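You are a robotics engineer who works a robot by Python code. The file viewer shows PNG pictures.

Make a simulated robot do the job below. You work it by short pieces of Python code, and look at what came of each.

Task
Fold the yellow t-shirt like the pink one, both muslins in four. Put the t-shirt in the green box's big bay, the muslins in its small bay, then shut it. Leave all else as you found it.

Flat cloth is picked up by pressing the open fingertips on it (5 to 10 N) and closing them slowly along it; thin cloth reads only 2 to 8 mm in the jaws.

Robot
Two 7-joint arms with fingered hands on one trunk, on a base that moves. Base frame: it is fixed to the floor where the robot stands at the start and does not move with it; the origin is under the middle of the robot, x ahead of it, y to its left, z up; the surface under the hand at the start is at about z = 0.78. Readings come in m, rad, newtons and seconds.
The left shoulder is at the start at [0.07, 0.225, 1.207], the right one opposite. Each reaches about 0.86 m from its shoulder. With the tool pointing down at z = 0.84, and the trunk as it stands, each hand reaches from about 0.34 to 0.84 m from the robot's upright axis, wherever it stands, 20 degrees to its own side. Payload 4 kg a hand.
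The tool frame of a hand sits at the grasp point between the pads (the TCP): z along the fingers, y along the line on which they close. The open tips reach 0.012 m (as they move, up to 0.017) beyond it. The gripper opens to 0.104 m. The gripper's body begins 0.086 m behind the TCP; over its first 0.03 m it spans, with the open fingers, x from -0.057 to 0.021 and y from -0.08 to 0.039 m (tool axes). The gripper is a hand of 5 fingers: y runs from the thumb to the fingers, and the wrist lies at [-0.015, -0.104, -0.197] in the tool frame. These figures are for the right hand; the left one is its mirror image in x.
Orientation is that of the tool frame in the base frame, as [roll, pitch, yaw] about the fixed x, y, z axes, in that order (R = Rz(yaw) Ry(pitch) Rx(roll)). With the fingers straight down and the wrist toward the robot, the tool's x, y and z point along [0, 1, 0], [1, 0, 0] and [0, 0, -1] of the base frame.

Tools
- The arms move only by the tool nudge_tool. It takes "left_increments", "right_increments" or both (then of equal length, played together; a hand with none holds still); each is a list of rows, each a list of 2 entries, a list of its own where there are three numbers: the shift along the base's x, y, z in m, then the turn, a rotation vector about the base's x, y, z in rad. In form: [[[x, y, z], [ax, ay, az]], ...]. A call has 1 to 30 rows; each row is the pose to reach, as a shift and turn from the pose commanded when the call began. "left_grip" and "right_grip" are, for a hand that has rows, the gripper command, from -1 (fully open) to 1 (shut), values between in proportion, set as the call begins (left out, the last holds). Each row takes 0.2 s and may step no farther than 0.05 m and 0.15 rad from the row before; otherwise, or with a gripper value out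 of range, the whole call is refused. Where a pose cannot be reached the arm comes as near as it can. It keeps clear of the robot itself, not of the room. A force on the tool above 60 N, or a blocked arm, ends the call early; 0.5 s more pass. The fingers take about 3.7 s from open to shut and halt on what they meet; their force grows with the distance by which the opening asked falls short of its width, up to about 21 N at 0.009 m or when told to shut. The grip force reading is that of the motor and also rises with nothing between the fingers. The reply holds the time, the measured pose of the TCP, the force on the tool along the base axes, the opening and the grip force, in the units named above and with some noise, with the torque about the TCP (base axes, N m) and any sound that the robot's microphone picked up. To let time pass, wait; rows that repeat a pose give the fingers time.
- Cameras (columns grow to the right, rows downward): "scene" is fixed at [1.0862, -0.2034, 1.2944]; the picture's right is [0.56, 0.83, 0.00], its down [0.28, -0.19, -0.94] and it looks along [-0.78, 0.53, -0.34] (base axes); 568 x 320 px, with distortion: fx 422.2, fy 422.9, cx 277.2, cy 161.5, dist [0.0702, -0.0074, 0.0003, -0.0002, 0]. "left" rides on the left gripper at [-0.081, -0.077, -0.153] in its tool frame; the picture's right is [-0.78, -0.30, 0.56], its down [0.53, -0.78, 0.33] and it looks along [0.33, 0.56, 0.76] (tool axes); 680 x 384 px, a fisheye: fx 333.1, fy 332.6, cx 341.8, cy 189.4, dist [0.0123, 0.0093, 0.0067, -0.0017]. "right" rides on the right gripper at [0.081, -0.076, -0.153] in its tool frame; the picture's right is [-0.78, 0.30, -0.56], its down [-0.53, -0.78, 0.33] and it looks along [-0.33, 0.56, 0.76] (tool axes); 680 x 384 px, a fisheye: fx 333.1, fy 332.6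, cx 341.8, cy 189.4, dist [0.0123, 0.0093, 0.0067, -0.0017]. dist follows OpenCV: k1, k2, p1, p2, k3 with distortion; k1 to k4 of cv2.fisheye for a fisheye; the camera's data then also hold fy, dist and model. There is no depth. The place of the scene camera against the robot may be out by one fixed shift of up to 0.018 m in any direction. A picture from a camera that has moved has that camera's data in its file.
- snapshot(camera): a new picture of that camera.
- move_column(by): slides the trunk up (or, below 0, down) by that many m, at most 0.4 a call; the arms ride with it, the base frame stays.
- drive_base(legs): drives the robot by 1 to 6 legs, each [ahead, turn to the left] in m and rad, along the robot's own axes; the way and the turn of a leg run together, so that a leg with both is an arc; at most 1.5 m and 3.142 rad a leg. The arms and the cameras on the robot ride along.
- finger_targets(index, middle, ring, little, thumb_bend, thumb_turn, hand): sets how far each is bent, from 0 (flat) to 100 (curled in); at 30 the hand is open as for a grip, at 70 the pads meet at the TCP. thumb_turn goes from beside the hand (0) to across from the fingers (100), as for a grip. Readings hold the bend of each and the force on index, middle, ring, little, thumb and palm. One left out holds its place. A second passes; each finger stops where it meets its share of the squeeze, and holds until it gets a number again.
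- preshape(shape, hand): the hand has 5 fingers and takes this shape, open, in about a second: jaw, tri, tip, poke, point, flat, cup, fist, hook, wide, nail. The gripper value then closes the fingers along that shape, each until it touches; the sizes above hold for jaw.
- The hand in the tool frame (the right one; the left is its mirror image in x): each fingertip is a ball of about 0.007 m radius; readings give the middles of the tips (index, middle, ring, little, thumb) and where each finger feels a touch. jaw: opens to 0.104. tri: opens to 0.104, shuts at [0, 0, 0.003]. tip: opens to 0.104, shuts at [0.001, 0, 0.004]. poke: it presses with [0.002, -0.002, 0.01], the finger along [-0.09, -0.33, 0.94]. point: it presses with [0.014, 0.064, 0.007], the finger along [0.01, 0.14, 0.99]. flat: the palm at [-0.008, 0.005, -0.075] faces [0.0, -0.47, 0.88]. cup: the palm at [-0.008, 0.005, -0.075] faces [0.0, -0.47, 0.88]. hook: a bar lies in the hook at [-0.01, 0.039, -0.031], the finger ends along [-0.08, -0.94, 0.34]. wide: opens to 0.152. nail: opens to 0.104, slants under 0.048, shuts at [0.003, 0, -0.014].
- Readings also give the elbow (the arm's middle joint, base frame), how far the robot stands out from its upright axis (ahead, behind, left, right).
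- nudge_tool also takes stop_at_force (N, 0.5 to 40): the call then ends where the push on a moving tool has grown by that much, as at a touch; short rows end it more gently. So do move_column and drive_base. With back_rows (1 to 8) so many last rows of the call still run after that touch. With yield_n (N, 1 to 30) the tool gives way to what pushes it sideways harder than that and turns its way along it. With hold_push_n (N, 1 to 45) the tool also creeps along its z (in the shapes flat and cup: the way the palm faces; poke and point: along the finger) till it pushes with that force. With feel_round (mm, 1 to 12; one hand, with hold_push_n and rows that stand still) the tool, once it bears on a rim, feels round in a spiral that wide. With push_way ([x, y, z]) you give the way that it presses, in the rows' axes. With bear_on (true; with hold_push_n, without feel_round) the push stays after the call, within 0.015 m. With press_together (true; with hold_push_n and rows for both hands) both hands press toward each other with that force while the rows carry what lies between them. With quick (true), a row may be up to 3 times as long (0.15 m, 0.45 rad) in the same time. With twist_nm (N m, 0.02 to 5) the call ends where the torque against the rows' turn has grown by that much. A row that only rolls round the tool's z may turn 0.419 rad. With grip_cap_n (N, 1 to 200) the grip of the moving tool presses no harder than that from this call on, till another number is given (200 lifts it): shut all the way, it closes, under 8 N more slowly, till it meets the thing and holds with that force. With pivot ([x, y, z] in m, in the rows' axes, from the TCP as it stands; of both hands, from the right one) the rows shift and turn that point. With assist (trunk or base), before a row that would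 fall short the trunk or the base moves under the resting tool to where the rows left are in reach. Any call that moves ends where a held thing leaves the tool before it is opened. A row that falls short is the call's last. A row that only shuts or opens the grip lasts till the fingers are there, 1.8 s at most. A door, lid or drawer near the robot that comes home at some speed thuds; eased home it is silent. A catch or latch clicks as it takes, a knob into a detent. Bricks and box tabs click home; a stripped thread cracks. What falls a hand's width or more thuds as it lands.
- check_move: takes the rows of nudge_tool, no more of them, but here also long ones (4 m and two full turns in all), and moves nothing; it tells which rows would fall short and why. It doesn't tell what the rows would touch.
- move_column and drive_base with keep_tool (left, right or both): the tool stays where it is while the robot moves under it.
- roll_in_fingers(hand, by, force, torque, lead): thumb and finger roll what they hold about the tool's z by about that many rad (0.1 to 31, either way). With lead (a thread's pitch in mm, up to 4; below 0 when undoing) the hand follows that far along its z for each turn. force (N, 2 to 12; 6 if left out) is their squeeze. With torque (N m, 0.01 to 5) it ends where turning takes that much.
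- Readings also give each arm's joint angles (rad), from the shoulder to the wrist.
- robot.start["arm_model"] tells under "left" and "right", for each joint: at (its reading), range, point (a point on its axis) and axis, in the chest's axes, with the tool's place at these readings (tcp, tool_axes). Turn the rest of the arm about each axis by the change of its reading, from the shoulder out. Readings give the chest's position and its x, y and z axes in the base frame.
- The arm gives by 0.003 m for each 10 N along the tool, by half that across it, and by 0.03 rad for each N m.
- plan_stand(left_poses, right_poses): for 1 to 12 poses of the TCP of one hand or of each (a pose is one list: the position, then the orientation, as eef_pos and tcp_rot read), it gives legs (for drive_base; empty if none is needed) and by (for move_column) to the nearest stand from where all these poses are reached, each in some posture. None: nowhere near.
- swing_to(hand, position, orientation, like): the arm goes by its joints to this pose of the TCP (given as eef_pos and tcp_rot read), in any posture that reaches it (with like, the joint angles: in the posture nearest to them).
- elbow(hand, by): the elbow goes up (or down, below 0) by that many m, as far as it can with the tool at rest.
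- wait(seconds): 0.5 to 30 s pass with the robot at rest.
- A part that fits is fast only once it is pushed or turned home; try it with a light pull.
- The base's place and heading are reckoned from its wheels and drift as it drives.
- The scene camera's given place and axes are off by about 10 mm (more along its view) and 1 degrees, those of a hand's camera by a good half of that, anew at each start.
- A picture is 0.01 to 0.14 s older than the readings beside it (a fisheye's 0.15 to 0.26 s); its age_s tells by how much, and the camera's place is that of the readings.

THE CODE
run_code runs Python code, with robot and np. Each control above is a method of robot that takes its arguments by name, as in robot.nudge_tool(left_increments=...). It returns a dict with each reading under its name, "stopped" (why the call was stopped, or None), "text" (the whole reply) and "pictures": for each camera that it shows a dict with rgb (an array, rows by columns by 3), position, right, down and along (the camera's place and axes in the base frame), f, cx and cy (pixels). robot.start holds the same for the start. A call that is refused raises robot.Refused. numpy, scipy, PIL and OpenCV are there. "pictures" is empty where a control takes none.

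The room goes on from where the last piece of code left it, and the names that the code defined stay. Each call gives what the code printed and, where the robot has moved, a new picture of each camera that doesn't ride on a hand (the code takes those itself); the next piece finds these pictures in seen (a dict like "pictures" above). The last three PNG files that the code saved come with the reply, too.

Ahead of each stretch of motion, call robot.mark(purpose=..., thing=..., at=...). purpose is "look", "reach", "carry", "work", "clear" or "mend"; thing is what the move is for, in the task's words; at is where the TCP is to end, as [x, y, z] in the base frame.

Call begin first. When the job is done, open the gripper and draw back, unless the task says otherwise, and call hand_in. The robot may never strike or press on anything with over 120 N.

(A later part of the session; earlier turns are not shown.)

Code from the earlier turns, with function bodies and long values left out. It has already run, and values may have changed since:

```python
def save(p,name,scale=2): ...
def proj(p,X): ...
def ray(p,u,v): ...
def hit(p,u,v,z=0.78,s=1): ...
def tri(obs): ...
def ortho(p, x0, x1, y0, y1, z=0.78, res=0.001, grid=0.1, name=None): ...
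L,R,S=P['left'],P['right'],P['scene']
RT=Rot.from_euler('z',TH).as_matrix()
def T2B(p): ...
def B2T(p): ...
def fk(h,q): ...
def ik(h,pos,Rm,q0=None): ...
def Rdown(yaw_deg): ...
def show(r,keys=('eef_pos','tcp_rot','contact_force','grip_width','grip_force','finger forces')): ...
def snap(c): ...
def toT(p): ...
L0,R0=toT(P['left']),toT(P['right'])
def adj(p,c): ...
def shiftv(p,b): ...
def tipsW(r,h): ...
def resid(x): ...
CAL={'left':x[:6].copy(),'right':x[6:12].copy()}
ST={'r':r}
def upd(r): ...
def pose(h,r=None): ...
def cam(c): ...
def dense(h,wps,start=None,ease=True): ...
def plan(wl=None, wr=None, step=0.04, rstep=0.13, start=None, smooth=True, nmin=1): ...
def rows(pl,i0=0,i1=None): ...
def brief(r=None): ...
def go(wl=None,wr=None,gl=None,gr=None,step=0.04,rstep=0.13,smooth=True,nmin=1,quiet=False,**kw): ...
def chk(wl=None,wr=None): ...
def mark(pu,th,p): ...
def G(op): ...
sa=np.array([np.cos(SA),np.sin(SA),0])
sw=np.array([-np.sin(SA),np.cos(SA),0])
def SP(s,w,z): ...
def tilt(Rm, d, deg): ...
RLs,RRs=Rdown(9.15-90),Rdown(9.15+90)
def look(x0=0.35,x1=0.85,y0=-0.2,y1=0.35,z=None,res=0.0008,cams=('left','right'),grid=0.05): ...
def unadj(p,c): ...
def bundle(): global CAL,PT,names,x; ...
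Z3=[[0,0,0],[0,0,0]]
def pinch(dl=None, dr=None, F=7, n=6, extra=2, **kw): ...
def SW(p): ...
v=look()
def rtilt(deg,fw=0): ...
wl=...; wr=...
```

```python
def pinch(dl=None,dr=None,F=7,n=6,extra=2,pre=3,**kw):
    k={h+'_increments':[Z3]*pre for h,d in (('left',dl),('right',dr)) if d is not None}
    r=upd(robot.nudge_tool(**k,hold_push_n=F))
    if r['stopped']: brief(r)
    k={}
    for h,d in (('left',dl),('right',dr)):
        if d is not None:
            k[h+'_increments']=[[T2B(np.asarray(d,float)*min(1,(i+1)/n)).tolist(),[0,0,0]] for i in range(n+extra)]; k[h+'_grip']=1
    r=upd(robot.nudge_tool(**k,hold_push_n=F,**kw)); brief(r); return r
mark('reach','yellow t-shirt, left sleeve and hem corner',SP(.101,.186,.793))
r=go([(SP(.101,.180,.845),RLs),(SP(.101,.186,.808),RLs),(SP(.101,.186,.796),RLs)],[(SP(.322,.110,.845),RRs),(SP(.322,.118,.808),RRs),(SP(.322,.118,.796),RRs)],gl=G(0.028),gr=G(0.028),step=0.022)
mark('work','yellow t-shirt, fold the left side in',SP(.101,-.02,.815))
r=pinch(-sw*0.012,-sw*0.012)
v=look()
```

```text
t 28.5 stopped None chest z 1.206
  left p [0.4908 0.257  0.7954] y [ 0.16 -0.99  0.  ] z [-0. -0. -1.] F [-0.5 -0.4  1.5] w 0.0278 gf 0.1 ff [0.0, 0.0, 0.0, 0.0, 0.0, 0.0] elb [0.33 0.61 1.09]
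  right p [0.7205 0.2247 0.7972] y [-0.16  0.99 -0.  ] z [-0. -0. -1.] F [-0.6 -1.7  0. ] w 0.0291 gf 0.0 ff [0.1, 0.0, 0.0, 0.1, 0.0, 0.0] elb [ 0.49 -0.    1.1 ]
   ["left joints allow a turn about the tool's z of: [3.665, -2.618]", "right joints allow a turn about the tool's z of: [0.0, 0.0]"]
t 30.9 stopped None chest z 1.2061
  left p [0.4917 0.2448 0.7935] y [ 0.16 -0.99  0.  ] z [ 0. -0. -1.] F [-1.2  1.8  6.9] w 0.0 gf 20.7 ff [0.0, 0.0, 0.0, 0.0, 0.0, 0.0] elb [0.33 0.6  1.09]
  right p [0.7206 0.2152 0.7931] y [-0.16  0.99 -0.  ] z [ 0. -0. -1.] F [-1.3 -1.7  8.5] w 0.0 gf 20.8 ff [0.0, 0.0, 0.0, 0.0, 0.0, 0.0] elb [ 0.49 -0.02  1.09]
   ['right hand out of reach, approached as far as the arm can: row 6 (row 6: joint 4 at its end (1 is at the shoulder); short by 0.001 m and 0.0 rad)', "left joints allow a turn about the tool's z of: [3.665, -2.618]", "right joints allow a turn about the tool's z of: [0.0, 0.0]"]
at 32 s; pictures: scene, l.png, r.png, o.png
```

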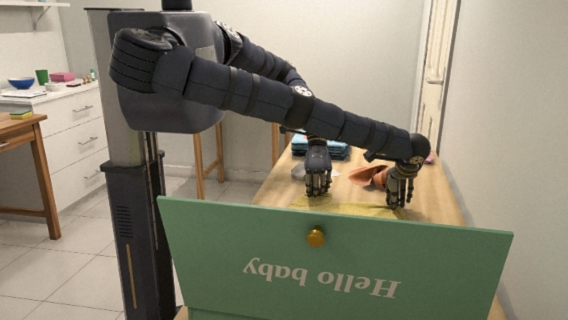

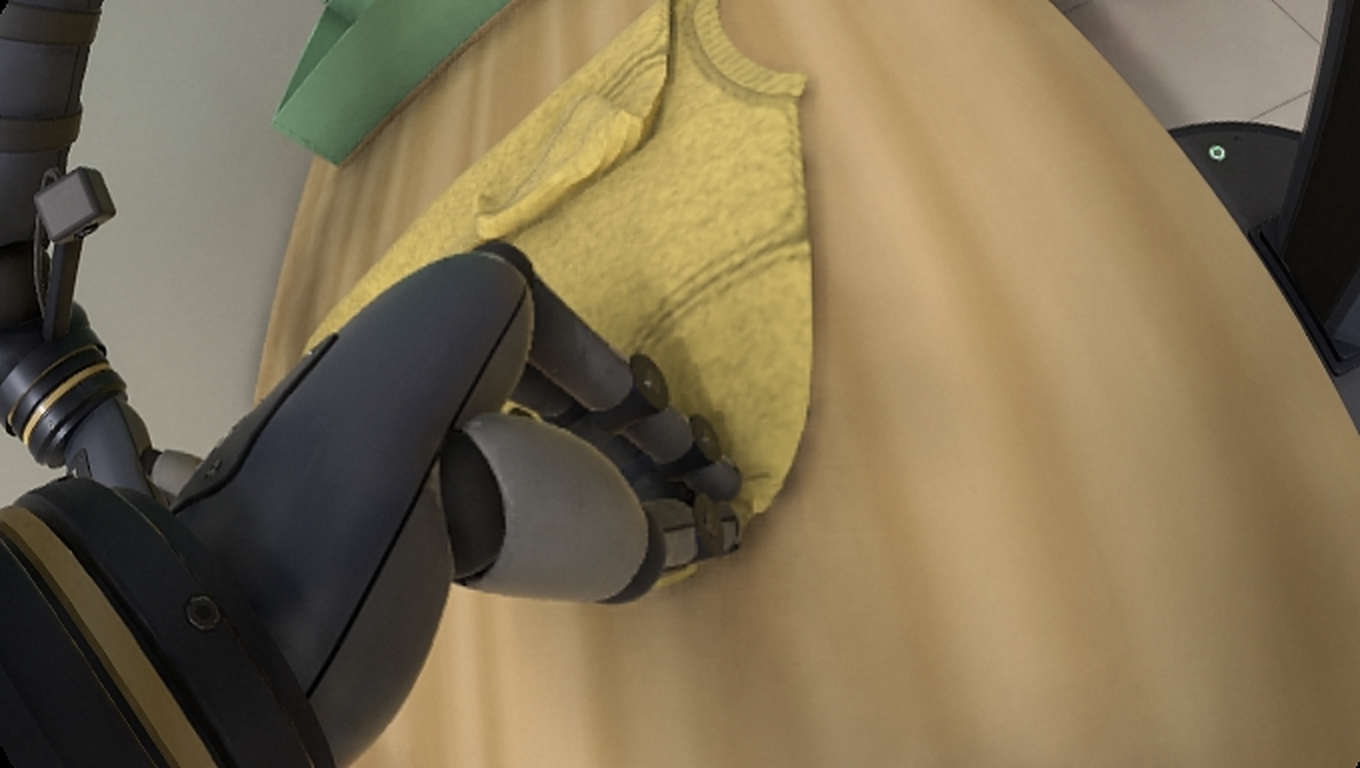

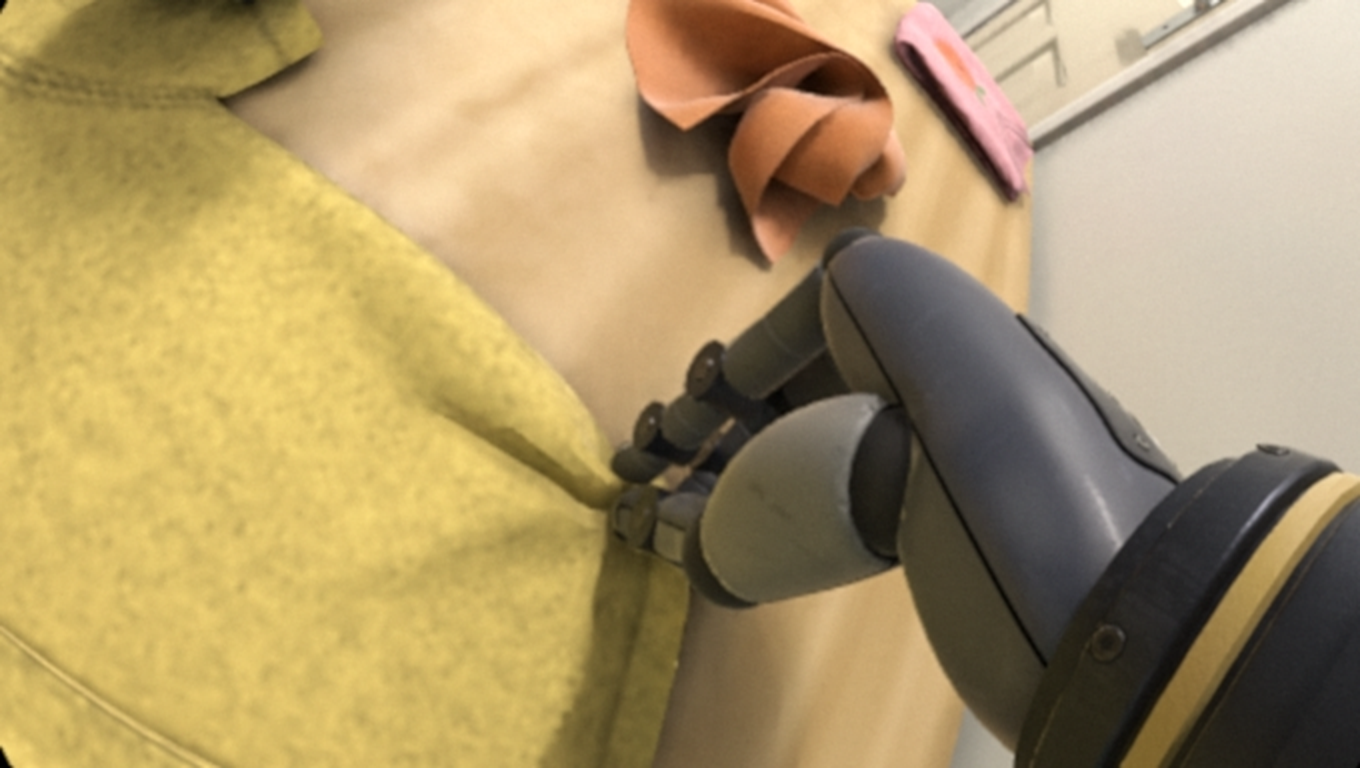

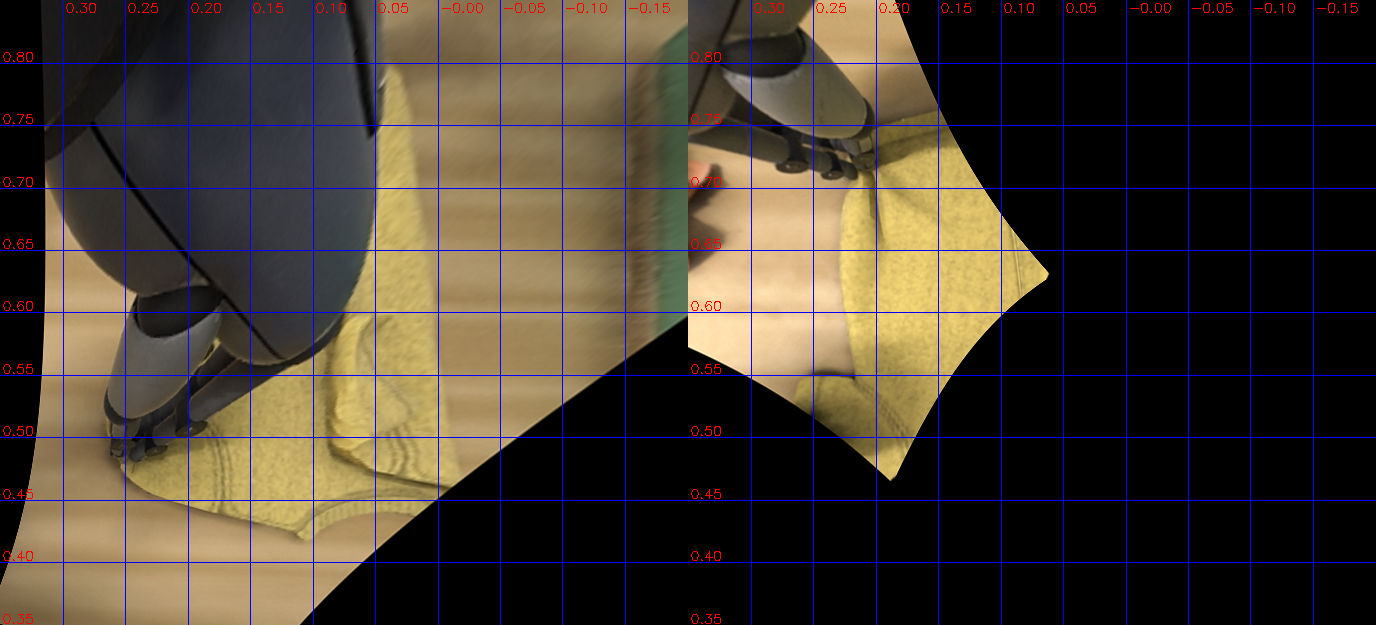

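```python
wl=[(SP(.101,.155,.83),tilt(RLs,-sw,4)),(SP(.101,.08,.868),tilt(RLs,-sw,14)),(SP(.101,.015,.848),tilt(RLs,-sw,22)),(SP(.101,-.02,.816),tilt(RLs,-sw,28))]
wr=[(SP(.322,.102,.806),rtilt(5,5)),(SP(.322,.08,.82),rtilt(19,10)),(SP(.322,.064,.814),rtilt(31,12)),(SP(.322,.054,.803),rtilt(38,13))]
r=go(wl,wr,step=0.02)
v=look()
```

```text
t 34.7 stopped None chest z 1.2077
  left p [0.524  0.054  0.8131] y [ 0.14 -0.87 -0.47] z [-0.08  0.46 -0.88] F [-0.5 -1.   2.6] w 0.0 gf 21.0 ff [0.1, 0.1, 0.1, 0.0, 0.0, 0.0] elb [0.49 0.36 1.06]
  right p [0.7295 0.1613 0.8014] y [-0.26  0.76  0.59] z [ 0.08  0.63 -0.77] F [ 0.5 -0.3 -1. ] w 0.0 gf 20.5 ff [0.0, 0.0, 0.1, 0.0, 0.0, 0.0] elb [ 0.49 -0.09  1.04]
   ["left joints allow a turn about the tool's z of: [1.047, -1.396]", "right joints allow a turn about the tool's z of: [1.396, 0.0]"]
at 35 s; pictures: scene, l.png, r.png, o.png
```

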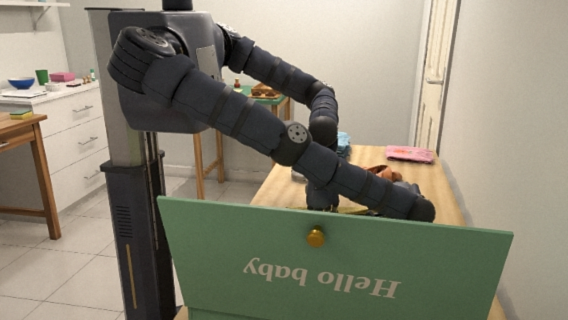

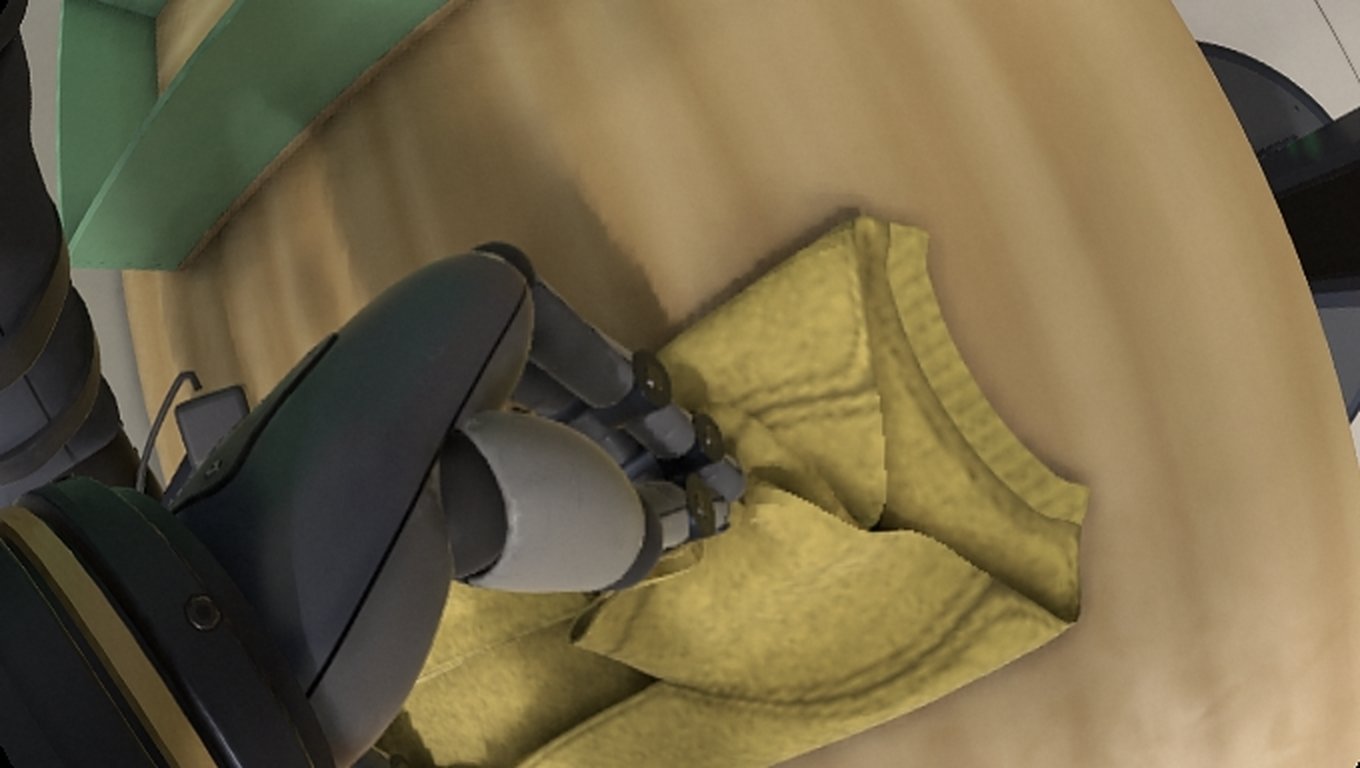

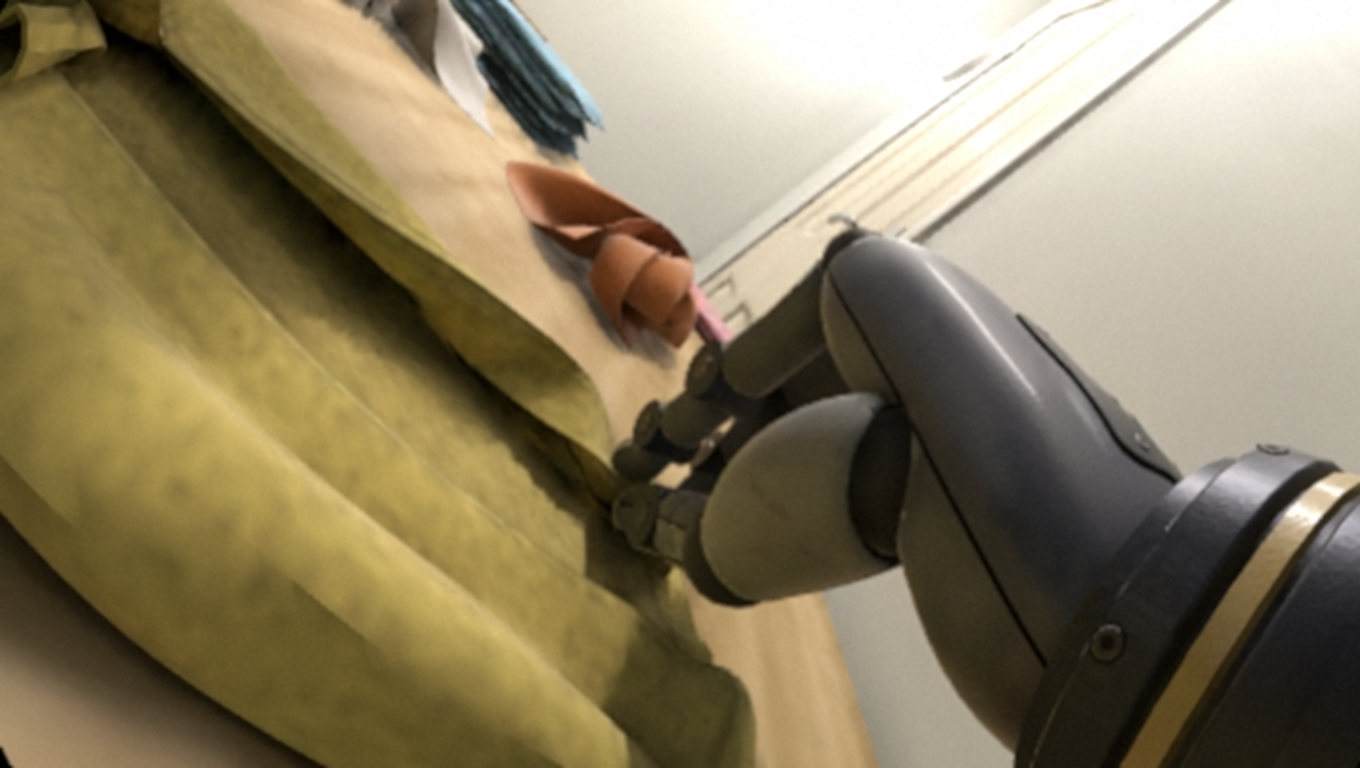

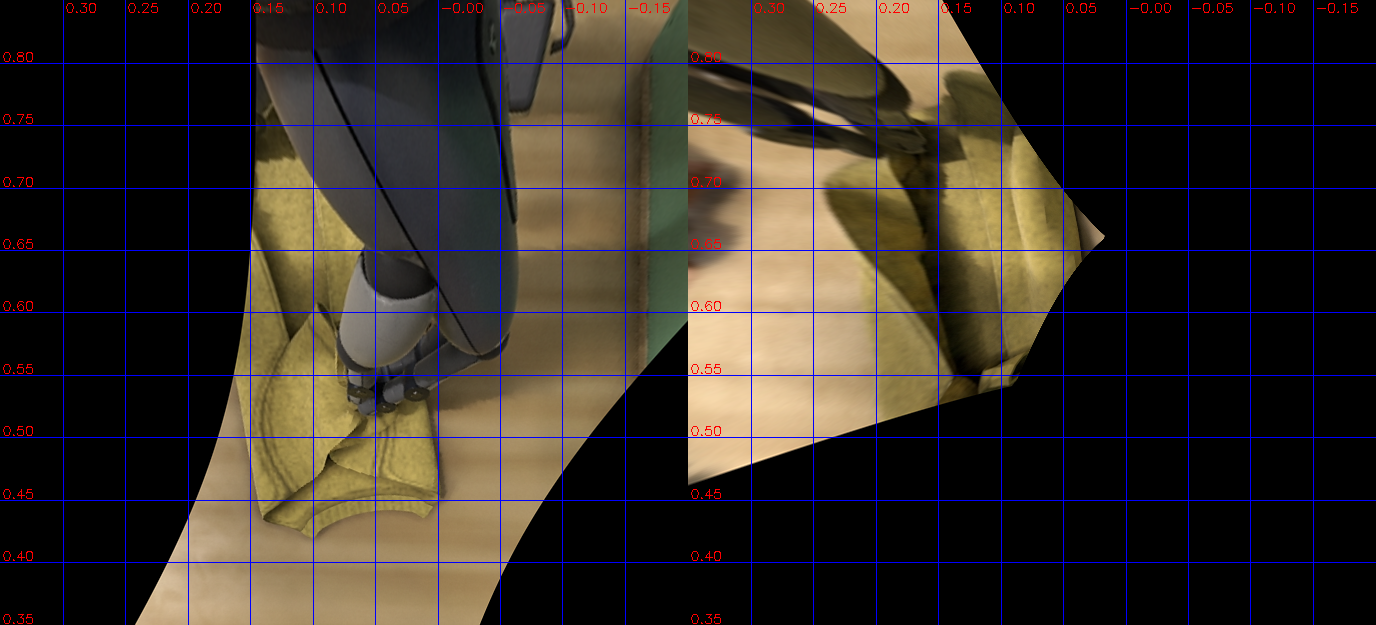

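```python
r=go([(SP(.101,-.032,.812),tilt(RLs,-sw,30))],[(SP(.322,.040,.803),rtilt(41,13))],step=0.008)
mark('clear','yellow t-shirt',SP(.05,.03,.90))
r=go([(SP(.101,-.036,.816),None)],[(SP(.322,.032,.808),None)],gl=G(0.03),gr=G(0.03),nmin=4,quiet=True)
wl=[(SP(.101,-.045,.85),tilt(RLs,-sw,20)),(SP(.08,.06,.93),Rdown(-50))]
wr=[(SP(.318,.014,.84),rtilt(33,10)),(SP(.22,-.09,.93),Rdown(60))]
r=go(wl,wr,step=0.03)
v=look()
```

```text
t 35.6 stopped None chest z 1.2076
  left p [0.5259 0.0477 0.8129] y [ 0.14 -0.86 -0.49] z [-0.07  0.48 -0.87] F [-0.6 -0.   1. ] w 0.0 gf 20.9 ff [0.0, 0.1, 0.0, 0.0, 0.1, 0.0] elb [0.49 0.35 1.06]
  right p [0.7291 0.1587 0.8012] y [-0.26  0.76  0.6 ] z [ 0.08  0.63 -0.77] F [ 1.1 -0.   0.2] w 0.0 gf 21.0 ff [0.0, 0.0, 0.0, 0.1, 0.0, 0.1] elb [ 0.49 -0.09  1.04]
   ['right hand out of reach, approached as far as the arm can: row 1 (row 1: the arm is stretched; short by 0.005 m and 0.017 rad)', "left joints allow a turn about the tool's z of: [1.047, -0.698]", "right joints allow a turn about the tool's z of: [1.396, 0.0]"]
t 40.1 stopped None chest z 1.207
  left p [0.4898 0.1299 0.9301] y [ 0.64 -0.77 -0.  ] z [-0. -0. -1.] F [ 1.  -0.7  1.5] w 0.0291 gf 0.0 ff [0.1, 0.0, 0.0, 0.1, 0.0, 0.0] elb [0.42 0.52 1.06]
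  right p [0.6524 0.0045 0.9303] y [0.5  0.87 0.01] z [ 0.  0. -1.] F [-1.  -0.7  0.6] w 0.0304 gf 0.2 ff [0.0, 0.0, 0.0, 0.1, 0.0, 0.0] elb [ 0.44 -0.35  1.14]
   ["left joints allow a turn about the tool's z of: [4.014, -0.873]", "right joints allow a turn about the tool's z of: [2.793, -2.967]"]
at 40 s; pictures: scene, l.png, r.png, o.png
```

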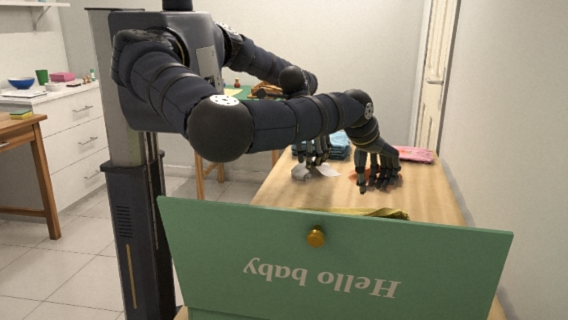

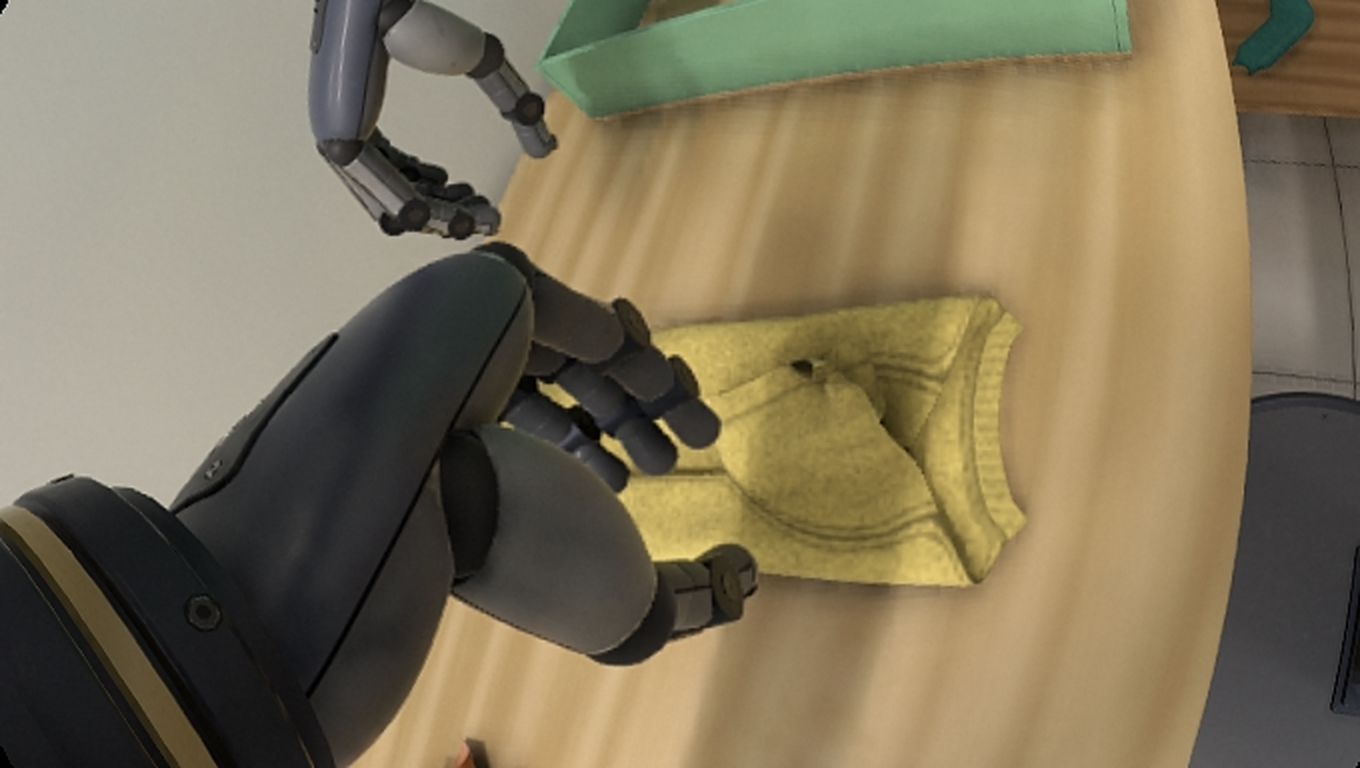

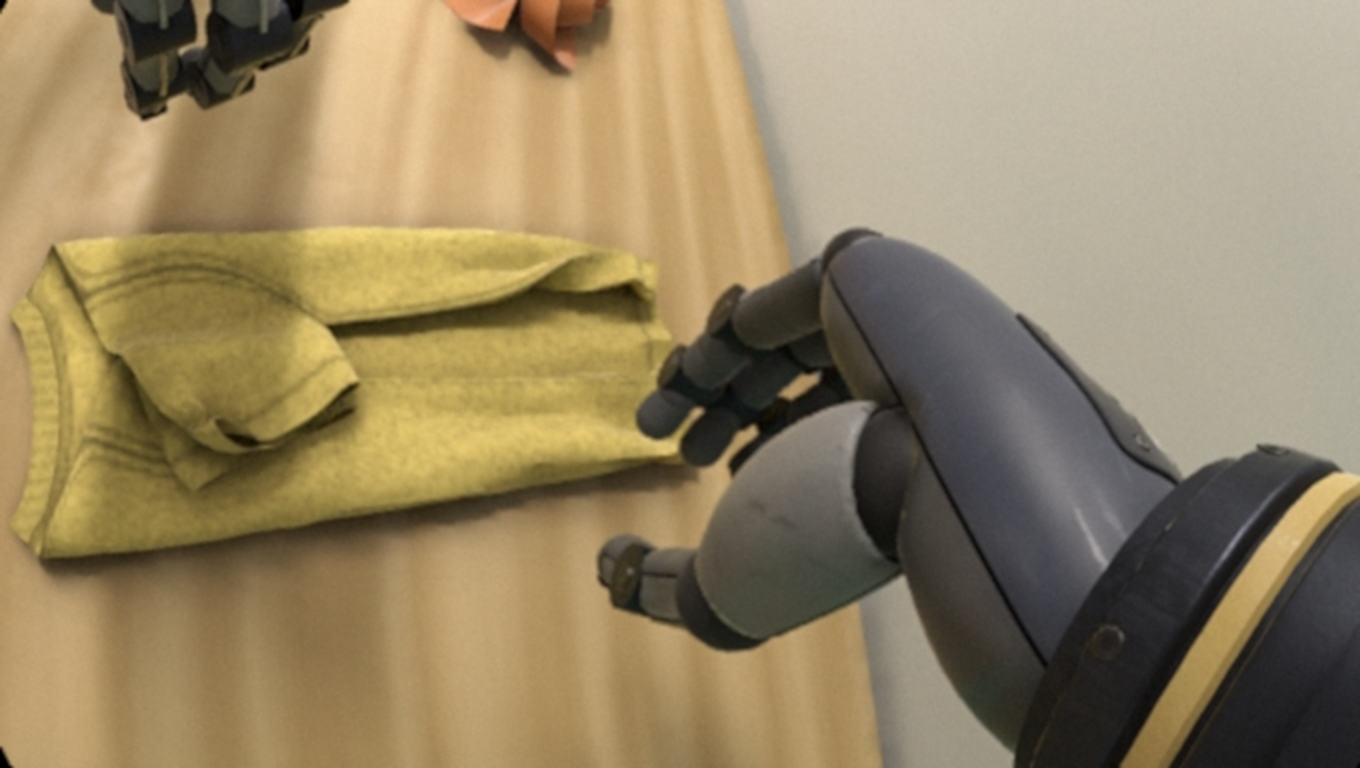

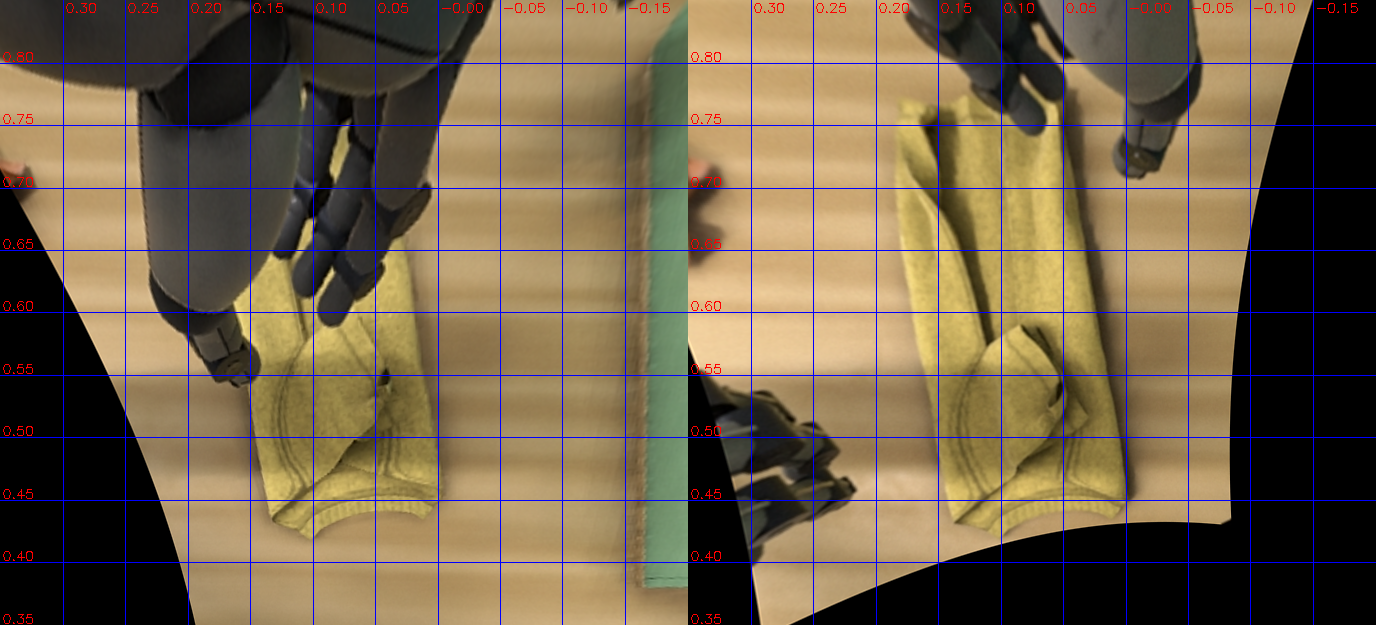

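```python
for n,(u_,v_) in {'shL':(54,243),'shR':(41,560),'neckL':(11,315),'neckR':(11,527),'hemL':(655,262),'hemmid':(656,316),'hemR':(684,462),'midL':(350,227),'midR':(350,517)}.items(): print(n,SW(hit(v['right'],u_,v_,0.785,2)))
for n,(u_,v_) in {'shL':(980,584),'shR':(990,295),'neckL':(1027,520),'neckR':(1023,326)}.items(): print(n,SW(hit(v['left'],u_,v_,0.785,2)))
for yw,tf in [(42,30),(42,22),(35,30)]:
    RL,RR=Rdown(9.15-yw),Rdown(9.15+yw)
    wl=[(SP(.06,.085,.88),RL),(SP(.04,.060,.795),RL),(SP(.17,.060,.87),tilt(RL,sa,tf/2)),(SP(.312,.060,.812),tilt(RL,sa,tf))]
    wr=[(SP(.08,-.085,.88),RR),(SP(.037,-.050,.795),RR),(SP(.17,-.050,.87),tilt(RR,sa,tf/2)),(SP(.312,-.050,.812),tilt(RR,sa,tf))]
    print(yw,tf); c=chk(wl,wr)
```

```text
shL [0.0249 0.0768 0.785 ]
shR [ 0.0204 -0.0638  0.785 ]
neckL [0.0072 0.0419 0.785 ]
neckR [ 0.0083 -0.0495  0.785 ]
hemL [0.3621 0.0648 0.785 ]
hemmid [0.3512 0.0274 0.785 ]
hemR [ 0.3424 -0.0629  0.785 ]
midL [0.1747 0.0821 0.785 ]
midR [ 0.1573 -0.0625  0.785 ]
shL [0.0233 0.0725 0.785 ]
shR [ 0.0221 -0.0649  0.785 ]
neckL [0.0043 0.0442 0.785 ]
neckR [ 0.0063 -0.0468  0.785 ]
42 30
every row is in reach
left fingertips at the last pose, as now bent (base frame): [[0.436, 0.606, 0.803], [0.432, 0.622, 0.797], [0.429, 0.638, 0.794], [0.433, 0.658, 0.8], [0.394, 0.608, 0.818]]
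right fingertips at the last pose, as now bent (base frame): [[0.492, 0.561, 0.802], [0.508, 0.561, 0.796], [0.525, 0.563, 0.794], [0.542, 0.57, 0.799], [0.504, 0.521, 0.818]]
42 22
every row is in reach
left fingertips at the last pose, as now bent (base frame): [[0.437, 0.607, 0.804], [0.434, 0.623, 0.8], [0.431, 0.64, 0.798], [0.434, 0.659, 0.807], [0.393, 0.607, 0.816]]
right fingertips at the last pose, as now bent (base frame): [[0.493, 0.562, 0.803], [0.51, 0.563, 0.799], [0.526, 0.565, 0.799], [0.543, 0.571, 0.805], [0.504, 0.52, 0.815]]
35 30
every row is in reach
left fingertips at the last pose, as now bent (base frame): [[0.436, 0.609, 0.801], [0.43, 0.624, 0.797], [0.425, 0.64, 0.794], [0.427, 0.66, 0.801], [0.394, 0.605, 0.819]]
right fingertips at the last pose, as now bent (base frame): [[0.495, 0.562, 0.801], [0.511, 0.56, 0.796], [0.528, 0.56, 0.795], [0.546, 0.565, 0.8], [0.502, 0.521, 0.819]]
at 40 s; pictures: scene
```

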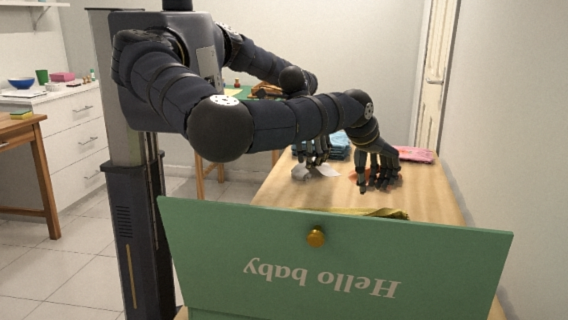

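```python
print(tri([(adj(toT(S),np.zeros(6)),394,493,2.5),(adj(R0,CAL['right']),432,275,2)]))
LID=dict(u0=0.380,u1=0.800,h=np.array([-0.380,0.863]),t=np.array([-0.452,1.058]))
def lid_dist(p):
    a=LID['h'];b=LID['t']; q=p[1:]; t=np.clip((q-a)@(b-a)/((b-a)@(b-a)),0,1); d=np.linalg.norm(q-a-t*(b-a))
    du=max(LID['u0']-p[0],p[0]-LID['u1'],0); return np.hypot(d,du)
def box_dist(p):
    d=np.maximum(np.maximum(np.array([0.38,-0.38,0.78])-p,p-np.array([0.80,-0.162,0.862])),0); return np.linalg.norm(d)
def chestT(r=None):
    r=r or ST['r']; return B2T(r['chest position']), RT.T@np.array(r['chest axes']).T
def sim(h,wps,every=2):
    pl=plan(wps if h=='left' else None,wps if h=='right' else None)[h]; c,Rc=chestT(); q=np.array(ST['r'][h+'_joint angles'])
    for i in range(len(pl[0])):
        q,e,er=ik(h,Rc.T@(pl[0][i]-c),Rc.T@pl[1][i].as_matrix(),q)
        pts=fk(h,q)[2]@Rc.T+c; sh,el,wr_=pts[1],pts[3],pts[5]
        seg=[sh+(el-sh)*t for t in np.linspace(0,1,8)]+[el+(wr_-el)*t for t in np.linspace(0,1,8)]
        if i%every==0 or i==len(pl[0])-1: print(i,'tcp',pl[0][i].round(3),'elb',el.round(2),'wr',wr_.round(2),'lid %.3f box %.3f err %.3f'%(min(map(lid_dist,seg)),min(map(box_dist,seg)),e))
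yw=42; RL,RR=Rdown(9.15-yw),Rdown(9.15+yw)
sim('right',[(SP(.08,-.085,.88),RR),(SP(.037,-.050,.795),RR),(SP(.17,-.050,.87),tilt(RR,sa,15)),(SP(.312,-.050,.812),tilt(RR,sa,30))])
```

```text
(array([ 0.3912, -0.4356,  1.0627]), [0.0032090995992525503, 0.0032090995992526596])
0 tcp [0.652 0.005 0.93 ] elb [ 0.44 -0.35  1.14] wr [ 0.61 -0.09  1.13] lid 0.132 box 0.269 err 0.000
2 tcp [ 0.572 -0.011  0.914] elb [ 0.4  -0.39  1.14] wr [ 0.53 -0.11  1.11] lid 0.101 box 0.253 err 0.000
4 tcp [ 0.514 -0.014  0.88 ] elb [ 0.37 -0.4   1.11] wr [ 0.46 -0.1   1.08] lid 0.077 box 0.221 err 0.000
6 tcp [0.471 0.006 0.808] elb [ 0.36 -0.38  1.06] wr [ 0.42 -0.08  1.01] lid 0.070 box 0.155 err 0.000
8 tcp [0.486 0.021 0.812] elb [ 0.38 -0.37  1.06] wr [ 0.45 -0.07  1.01] lid 0.082 box 0.166 err 0.000
10 tcp [0.564 0.031 0.861] elb [ 0.43 -0.34  1.1 ] wr [ 0.55 -0.05  1.07] lid 0.119 box 0.216 err 0.000
12 tcp [0.634 0.041 0.866] elb [ 0.47 -0.29  1.1 ] wr [ 0.65 -0.04  1.07] lid 0.164 box 0.223 err 0.000
14 tcp [0.702 0.052 0.838] elb [ 0.5  -0.21  1.09] wr [ 0.74 -0.02  1.04] lid 0.235 box 0.210 err 0.000
15 tcp [0.737 0.058 0.812] elb [ 0.51 -0.13  1.09] wr [ 0.79 -0.02  1.02] lid 0.309 box 0.209 err 0.000
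at 40 s; pictures: none, as the robot has not moved
```

```python
mark('reach','yellow t-shirt, shoulders',SP(.04,.005,.795))
r=upd(robot.elbow(hand='right',by=-0.08)); brief()
sim('right',[(SP(.08,-.075,.87),RR),(SP(.037,-.050,.795),RR)])
r=go([(SP(.055,.068,.87),RL)],[(SP(.08,-.065,.87),RR)],gl=G(0.028),gr=G(0.028),step=0.035)
print(lid_dist(B2T(r['right_elbow'])))
sim('right',[(SP(.037,-.050,.795),RR)])
v=look()
```

```text
t 41.3 stopped None chest z 1.2076
  left p [0.4897 0.13   0.9303] y [ 0.64 -0.77 -0.  ] z [-0. -0. -1.] F [ 1.  -0.5  1.6] w 0.0291 gf 0.1 ff [0.1, 0.0, 0.1, 0.0, 0.0, 0.0] elb [0.42 0.52 1.07]
  right p [0.6523 0.0043 0.9303] y [0.5  0.87 0.01] z [ 0.  0. -1.] F [-1.5  0.  -1. ] w 0.0304 gf 0.1 ff [0.1, 0.0, 0.0, 0.0, 0.0, 0.0] elb [ 0.42 -0.33  1.07]
0 tcp [0.652 0.004 0.93 ] elb [ 0.42 -0.33  1.07] wr [ 0.61 -0.09  1.13] lid 0.115 box 0.211 err 0.000
2 tcp [ 0.579 -0.003  0.911] elb [ 0.38 -0.37  1.06] wr [ 0.53 -0.1   1.11] lid 0.082 box 0.202 err 0.000
4 tcp [ 0.521 -0.004  0.878] elb [ 0.35 -0.38  1.05] wr [ 0.47 -0.1   1.07] lid 0.072 box 0.189 err 0.000
6 tcp [0.48  0.004 0.828] elb [ 0.32 -0.38  1.02] wr [ 0.43 -0.09  1.03] lid 0.084 box 0.163 err 0.000
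7 tcp [0.466 0.014 0.795] elb [ 0.31 -0.37  1.01] wr [ 0.41 -0.08  0.99] lid 0.095 box 0.134 err 0.000
t 43.3 stopped None chest z 1.2062
  left p [0.4656 0.1328 0.8695] y [ 0.84 -0.54 -0.  ] z [-0. -0. -1.] F [ 0.9 -1.5  4.3] w 0.0275 gf 0.1 ff [0.0, 0.0, 0.0, 0.1, 0.0, 0.1] elb [0.39 0.51 1.01]
  right p [0.511  0.0053 0.8695] y [ 0.63  0.78 -0.  ] z [-0.  0. -1.] F [-0.5 -0.5  0.7] w 0.0291 gf 0.0 ff [0.0, 0.0, 0.0, 0.1, 0.0, 0.0] elb [ 0.35 -0.37  1.04]
   ["left joints allow a turn about the tool's z of: [4.363, -0.524]", "right joints allow a turn about the tool's z of: [1.047, -3.84]"]
0.07364339621982445
0 tcp [0.511 0.005 0.869] elb [ 0.35 -0.37  1.04] wr [ 0.46 -0.09  1.07] lid 0.074 box 0.179 err 0.000
2 tcp [0.481 0.011 0.82 ] elb [ 0.32 -0.37  1.02] wr [ 0.43 -0.08  1.02] lid 0.084 box 0.155 err 0.000
3 tcp [0.466 0.014 0.795] elb [ 0.31 -0.37  1.01] wr [ 0.41 -0.08  0.99] lid 0.093 box 0.134 err 0.000
at 43 s; pictures: scene, l.png, r.png, o.png
```

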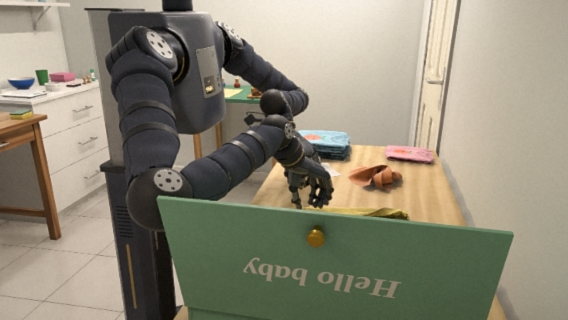

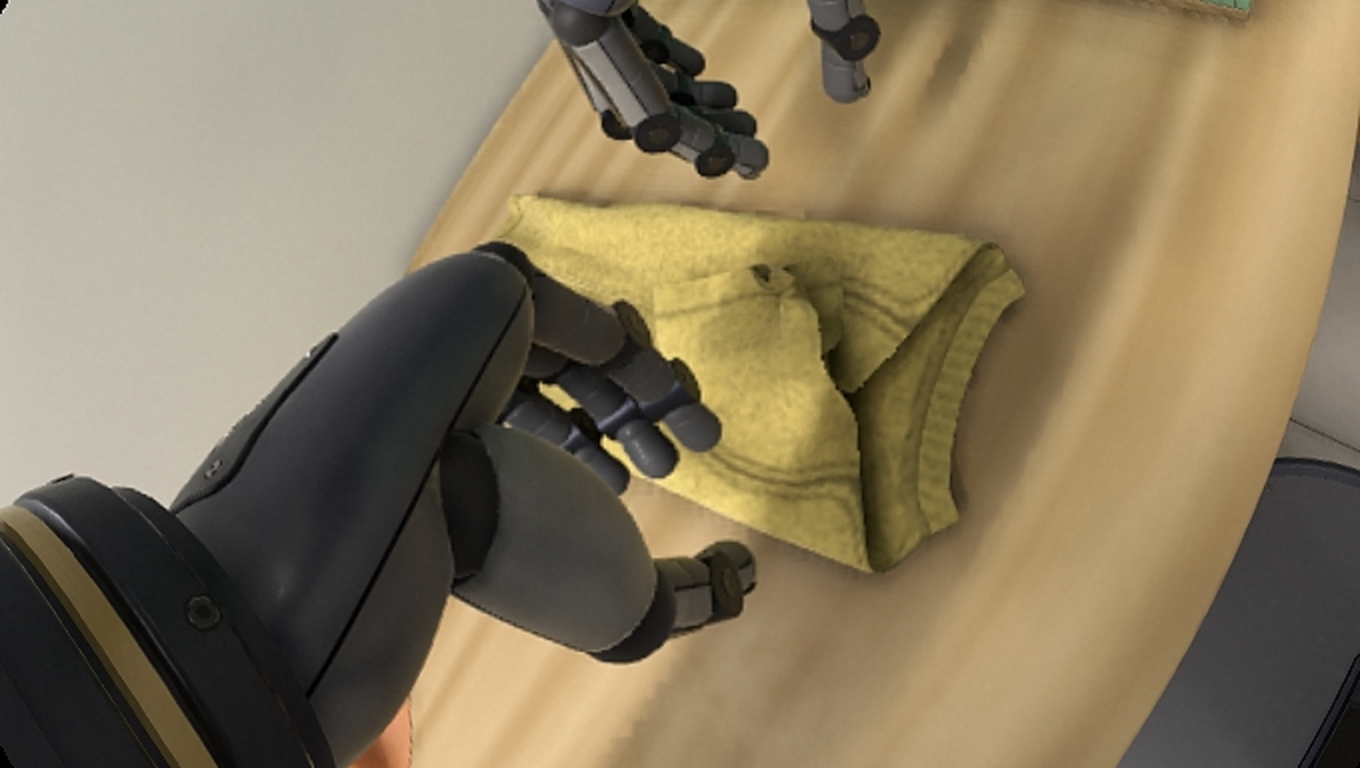

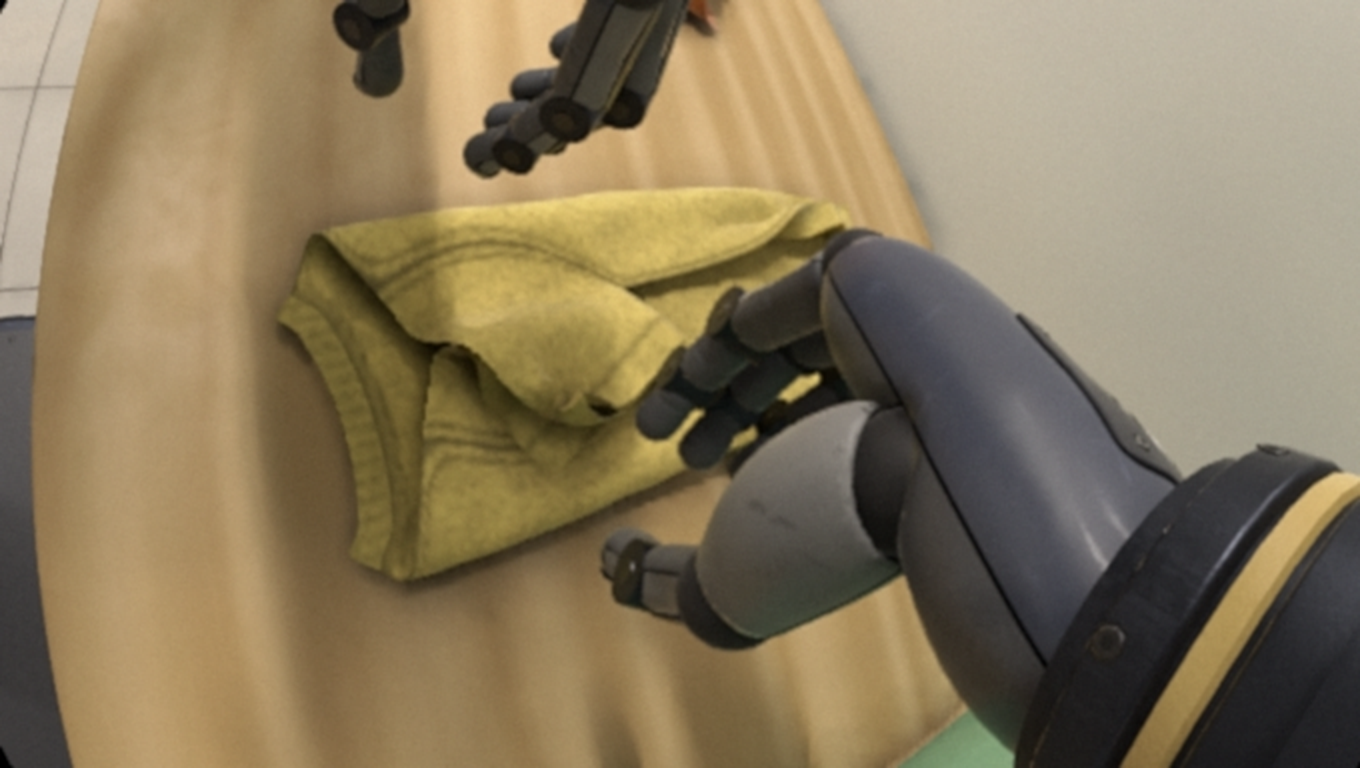

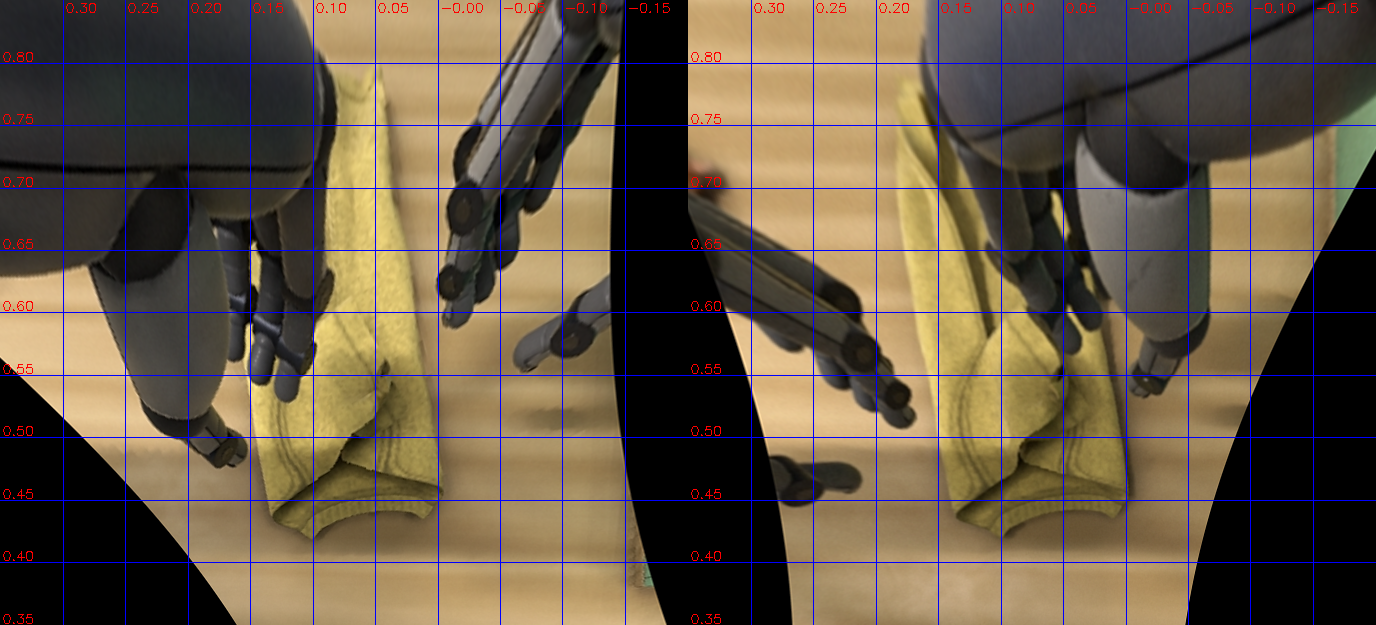

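```python
r=go([(SP(.039,.059,.82),RL),(SP(.039,.059,.798),RL)],[(SP(.037,-.049,.82),RR),(SP(.037,-.049,.798),RR)],step=0.02)
mark('work','yellow t-shirt, fold in half',SP(.312,.005,.812))
r=pinch(sa*0.008,sa*0.008,pre=4)
v=look()
```

```text
t 44.7 stopped None chest z 1.2072
  left p [0.45   0.1219 0.798 ] y [ 0.84 -0.54 -0.01] z [-0.    0.01 -1.  ] F [1.  0.8 2. ] w 0.0275 gf 0.1 ff [0.1, 0.0, 0.1, 0.0, 0.0, 0.0] elb [0.37 0.5  0.98]
  right p [0.4651 0.0154 0.7978] y [ 0.63  0.78 -0.  ] z [-0.  0. -1.] F [-0.3 -2.4 -0.7] w 0.0291 gf 0.2 ff [0.0, 0.1, 0.0, 0.0, 0.1, 0.1] elb [ 0.31 -0.37  1.01]
   ["left joints allow a turn about the tool's z of: [4.712, -0.873]", "right joints allow a turn about the tool's z of: [1.92, -4.538]"]
t 48.0 stopped None chest z 1.2072
  left p [0.457  0.1228 0.7945] y [ 0.84 -0.54 -0.  ] z [ 0.  0. -1.] F [ 1.5 -1.5  5.3] w 0.0 gf 21.3 ff [0.0, 0.0, 0.0, 0.1, 0.1, 0.0] elb [0.37 0.5  0.99]
  right p [0.4728 0.0178 0.7954] y [0.63 0.78 0.  ] z [ 0.  0. -1.] F [-0.8 -0.5  6.9] w 0.0 gf 21.3 ff [0.0, 0.0, 0.0, 0.0, 0.1, 0.0] elb [ 0.31 -0.37  1.  ]
   ["left joints allow a turn about the tool's z of: [4.538, -1.396]", "right joints allow a turn about the tool's z of: [1.92, -4.538]"]
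at 48 s; pictures: scene, l.png, r.png, o.png
```

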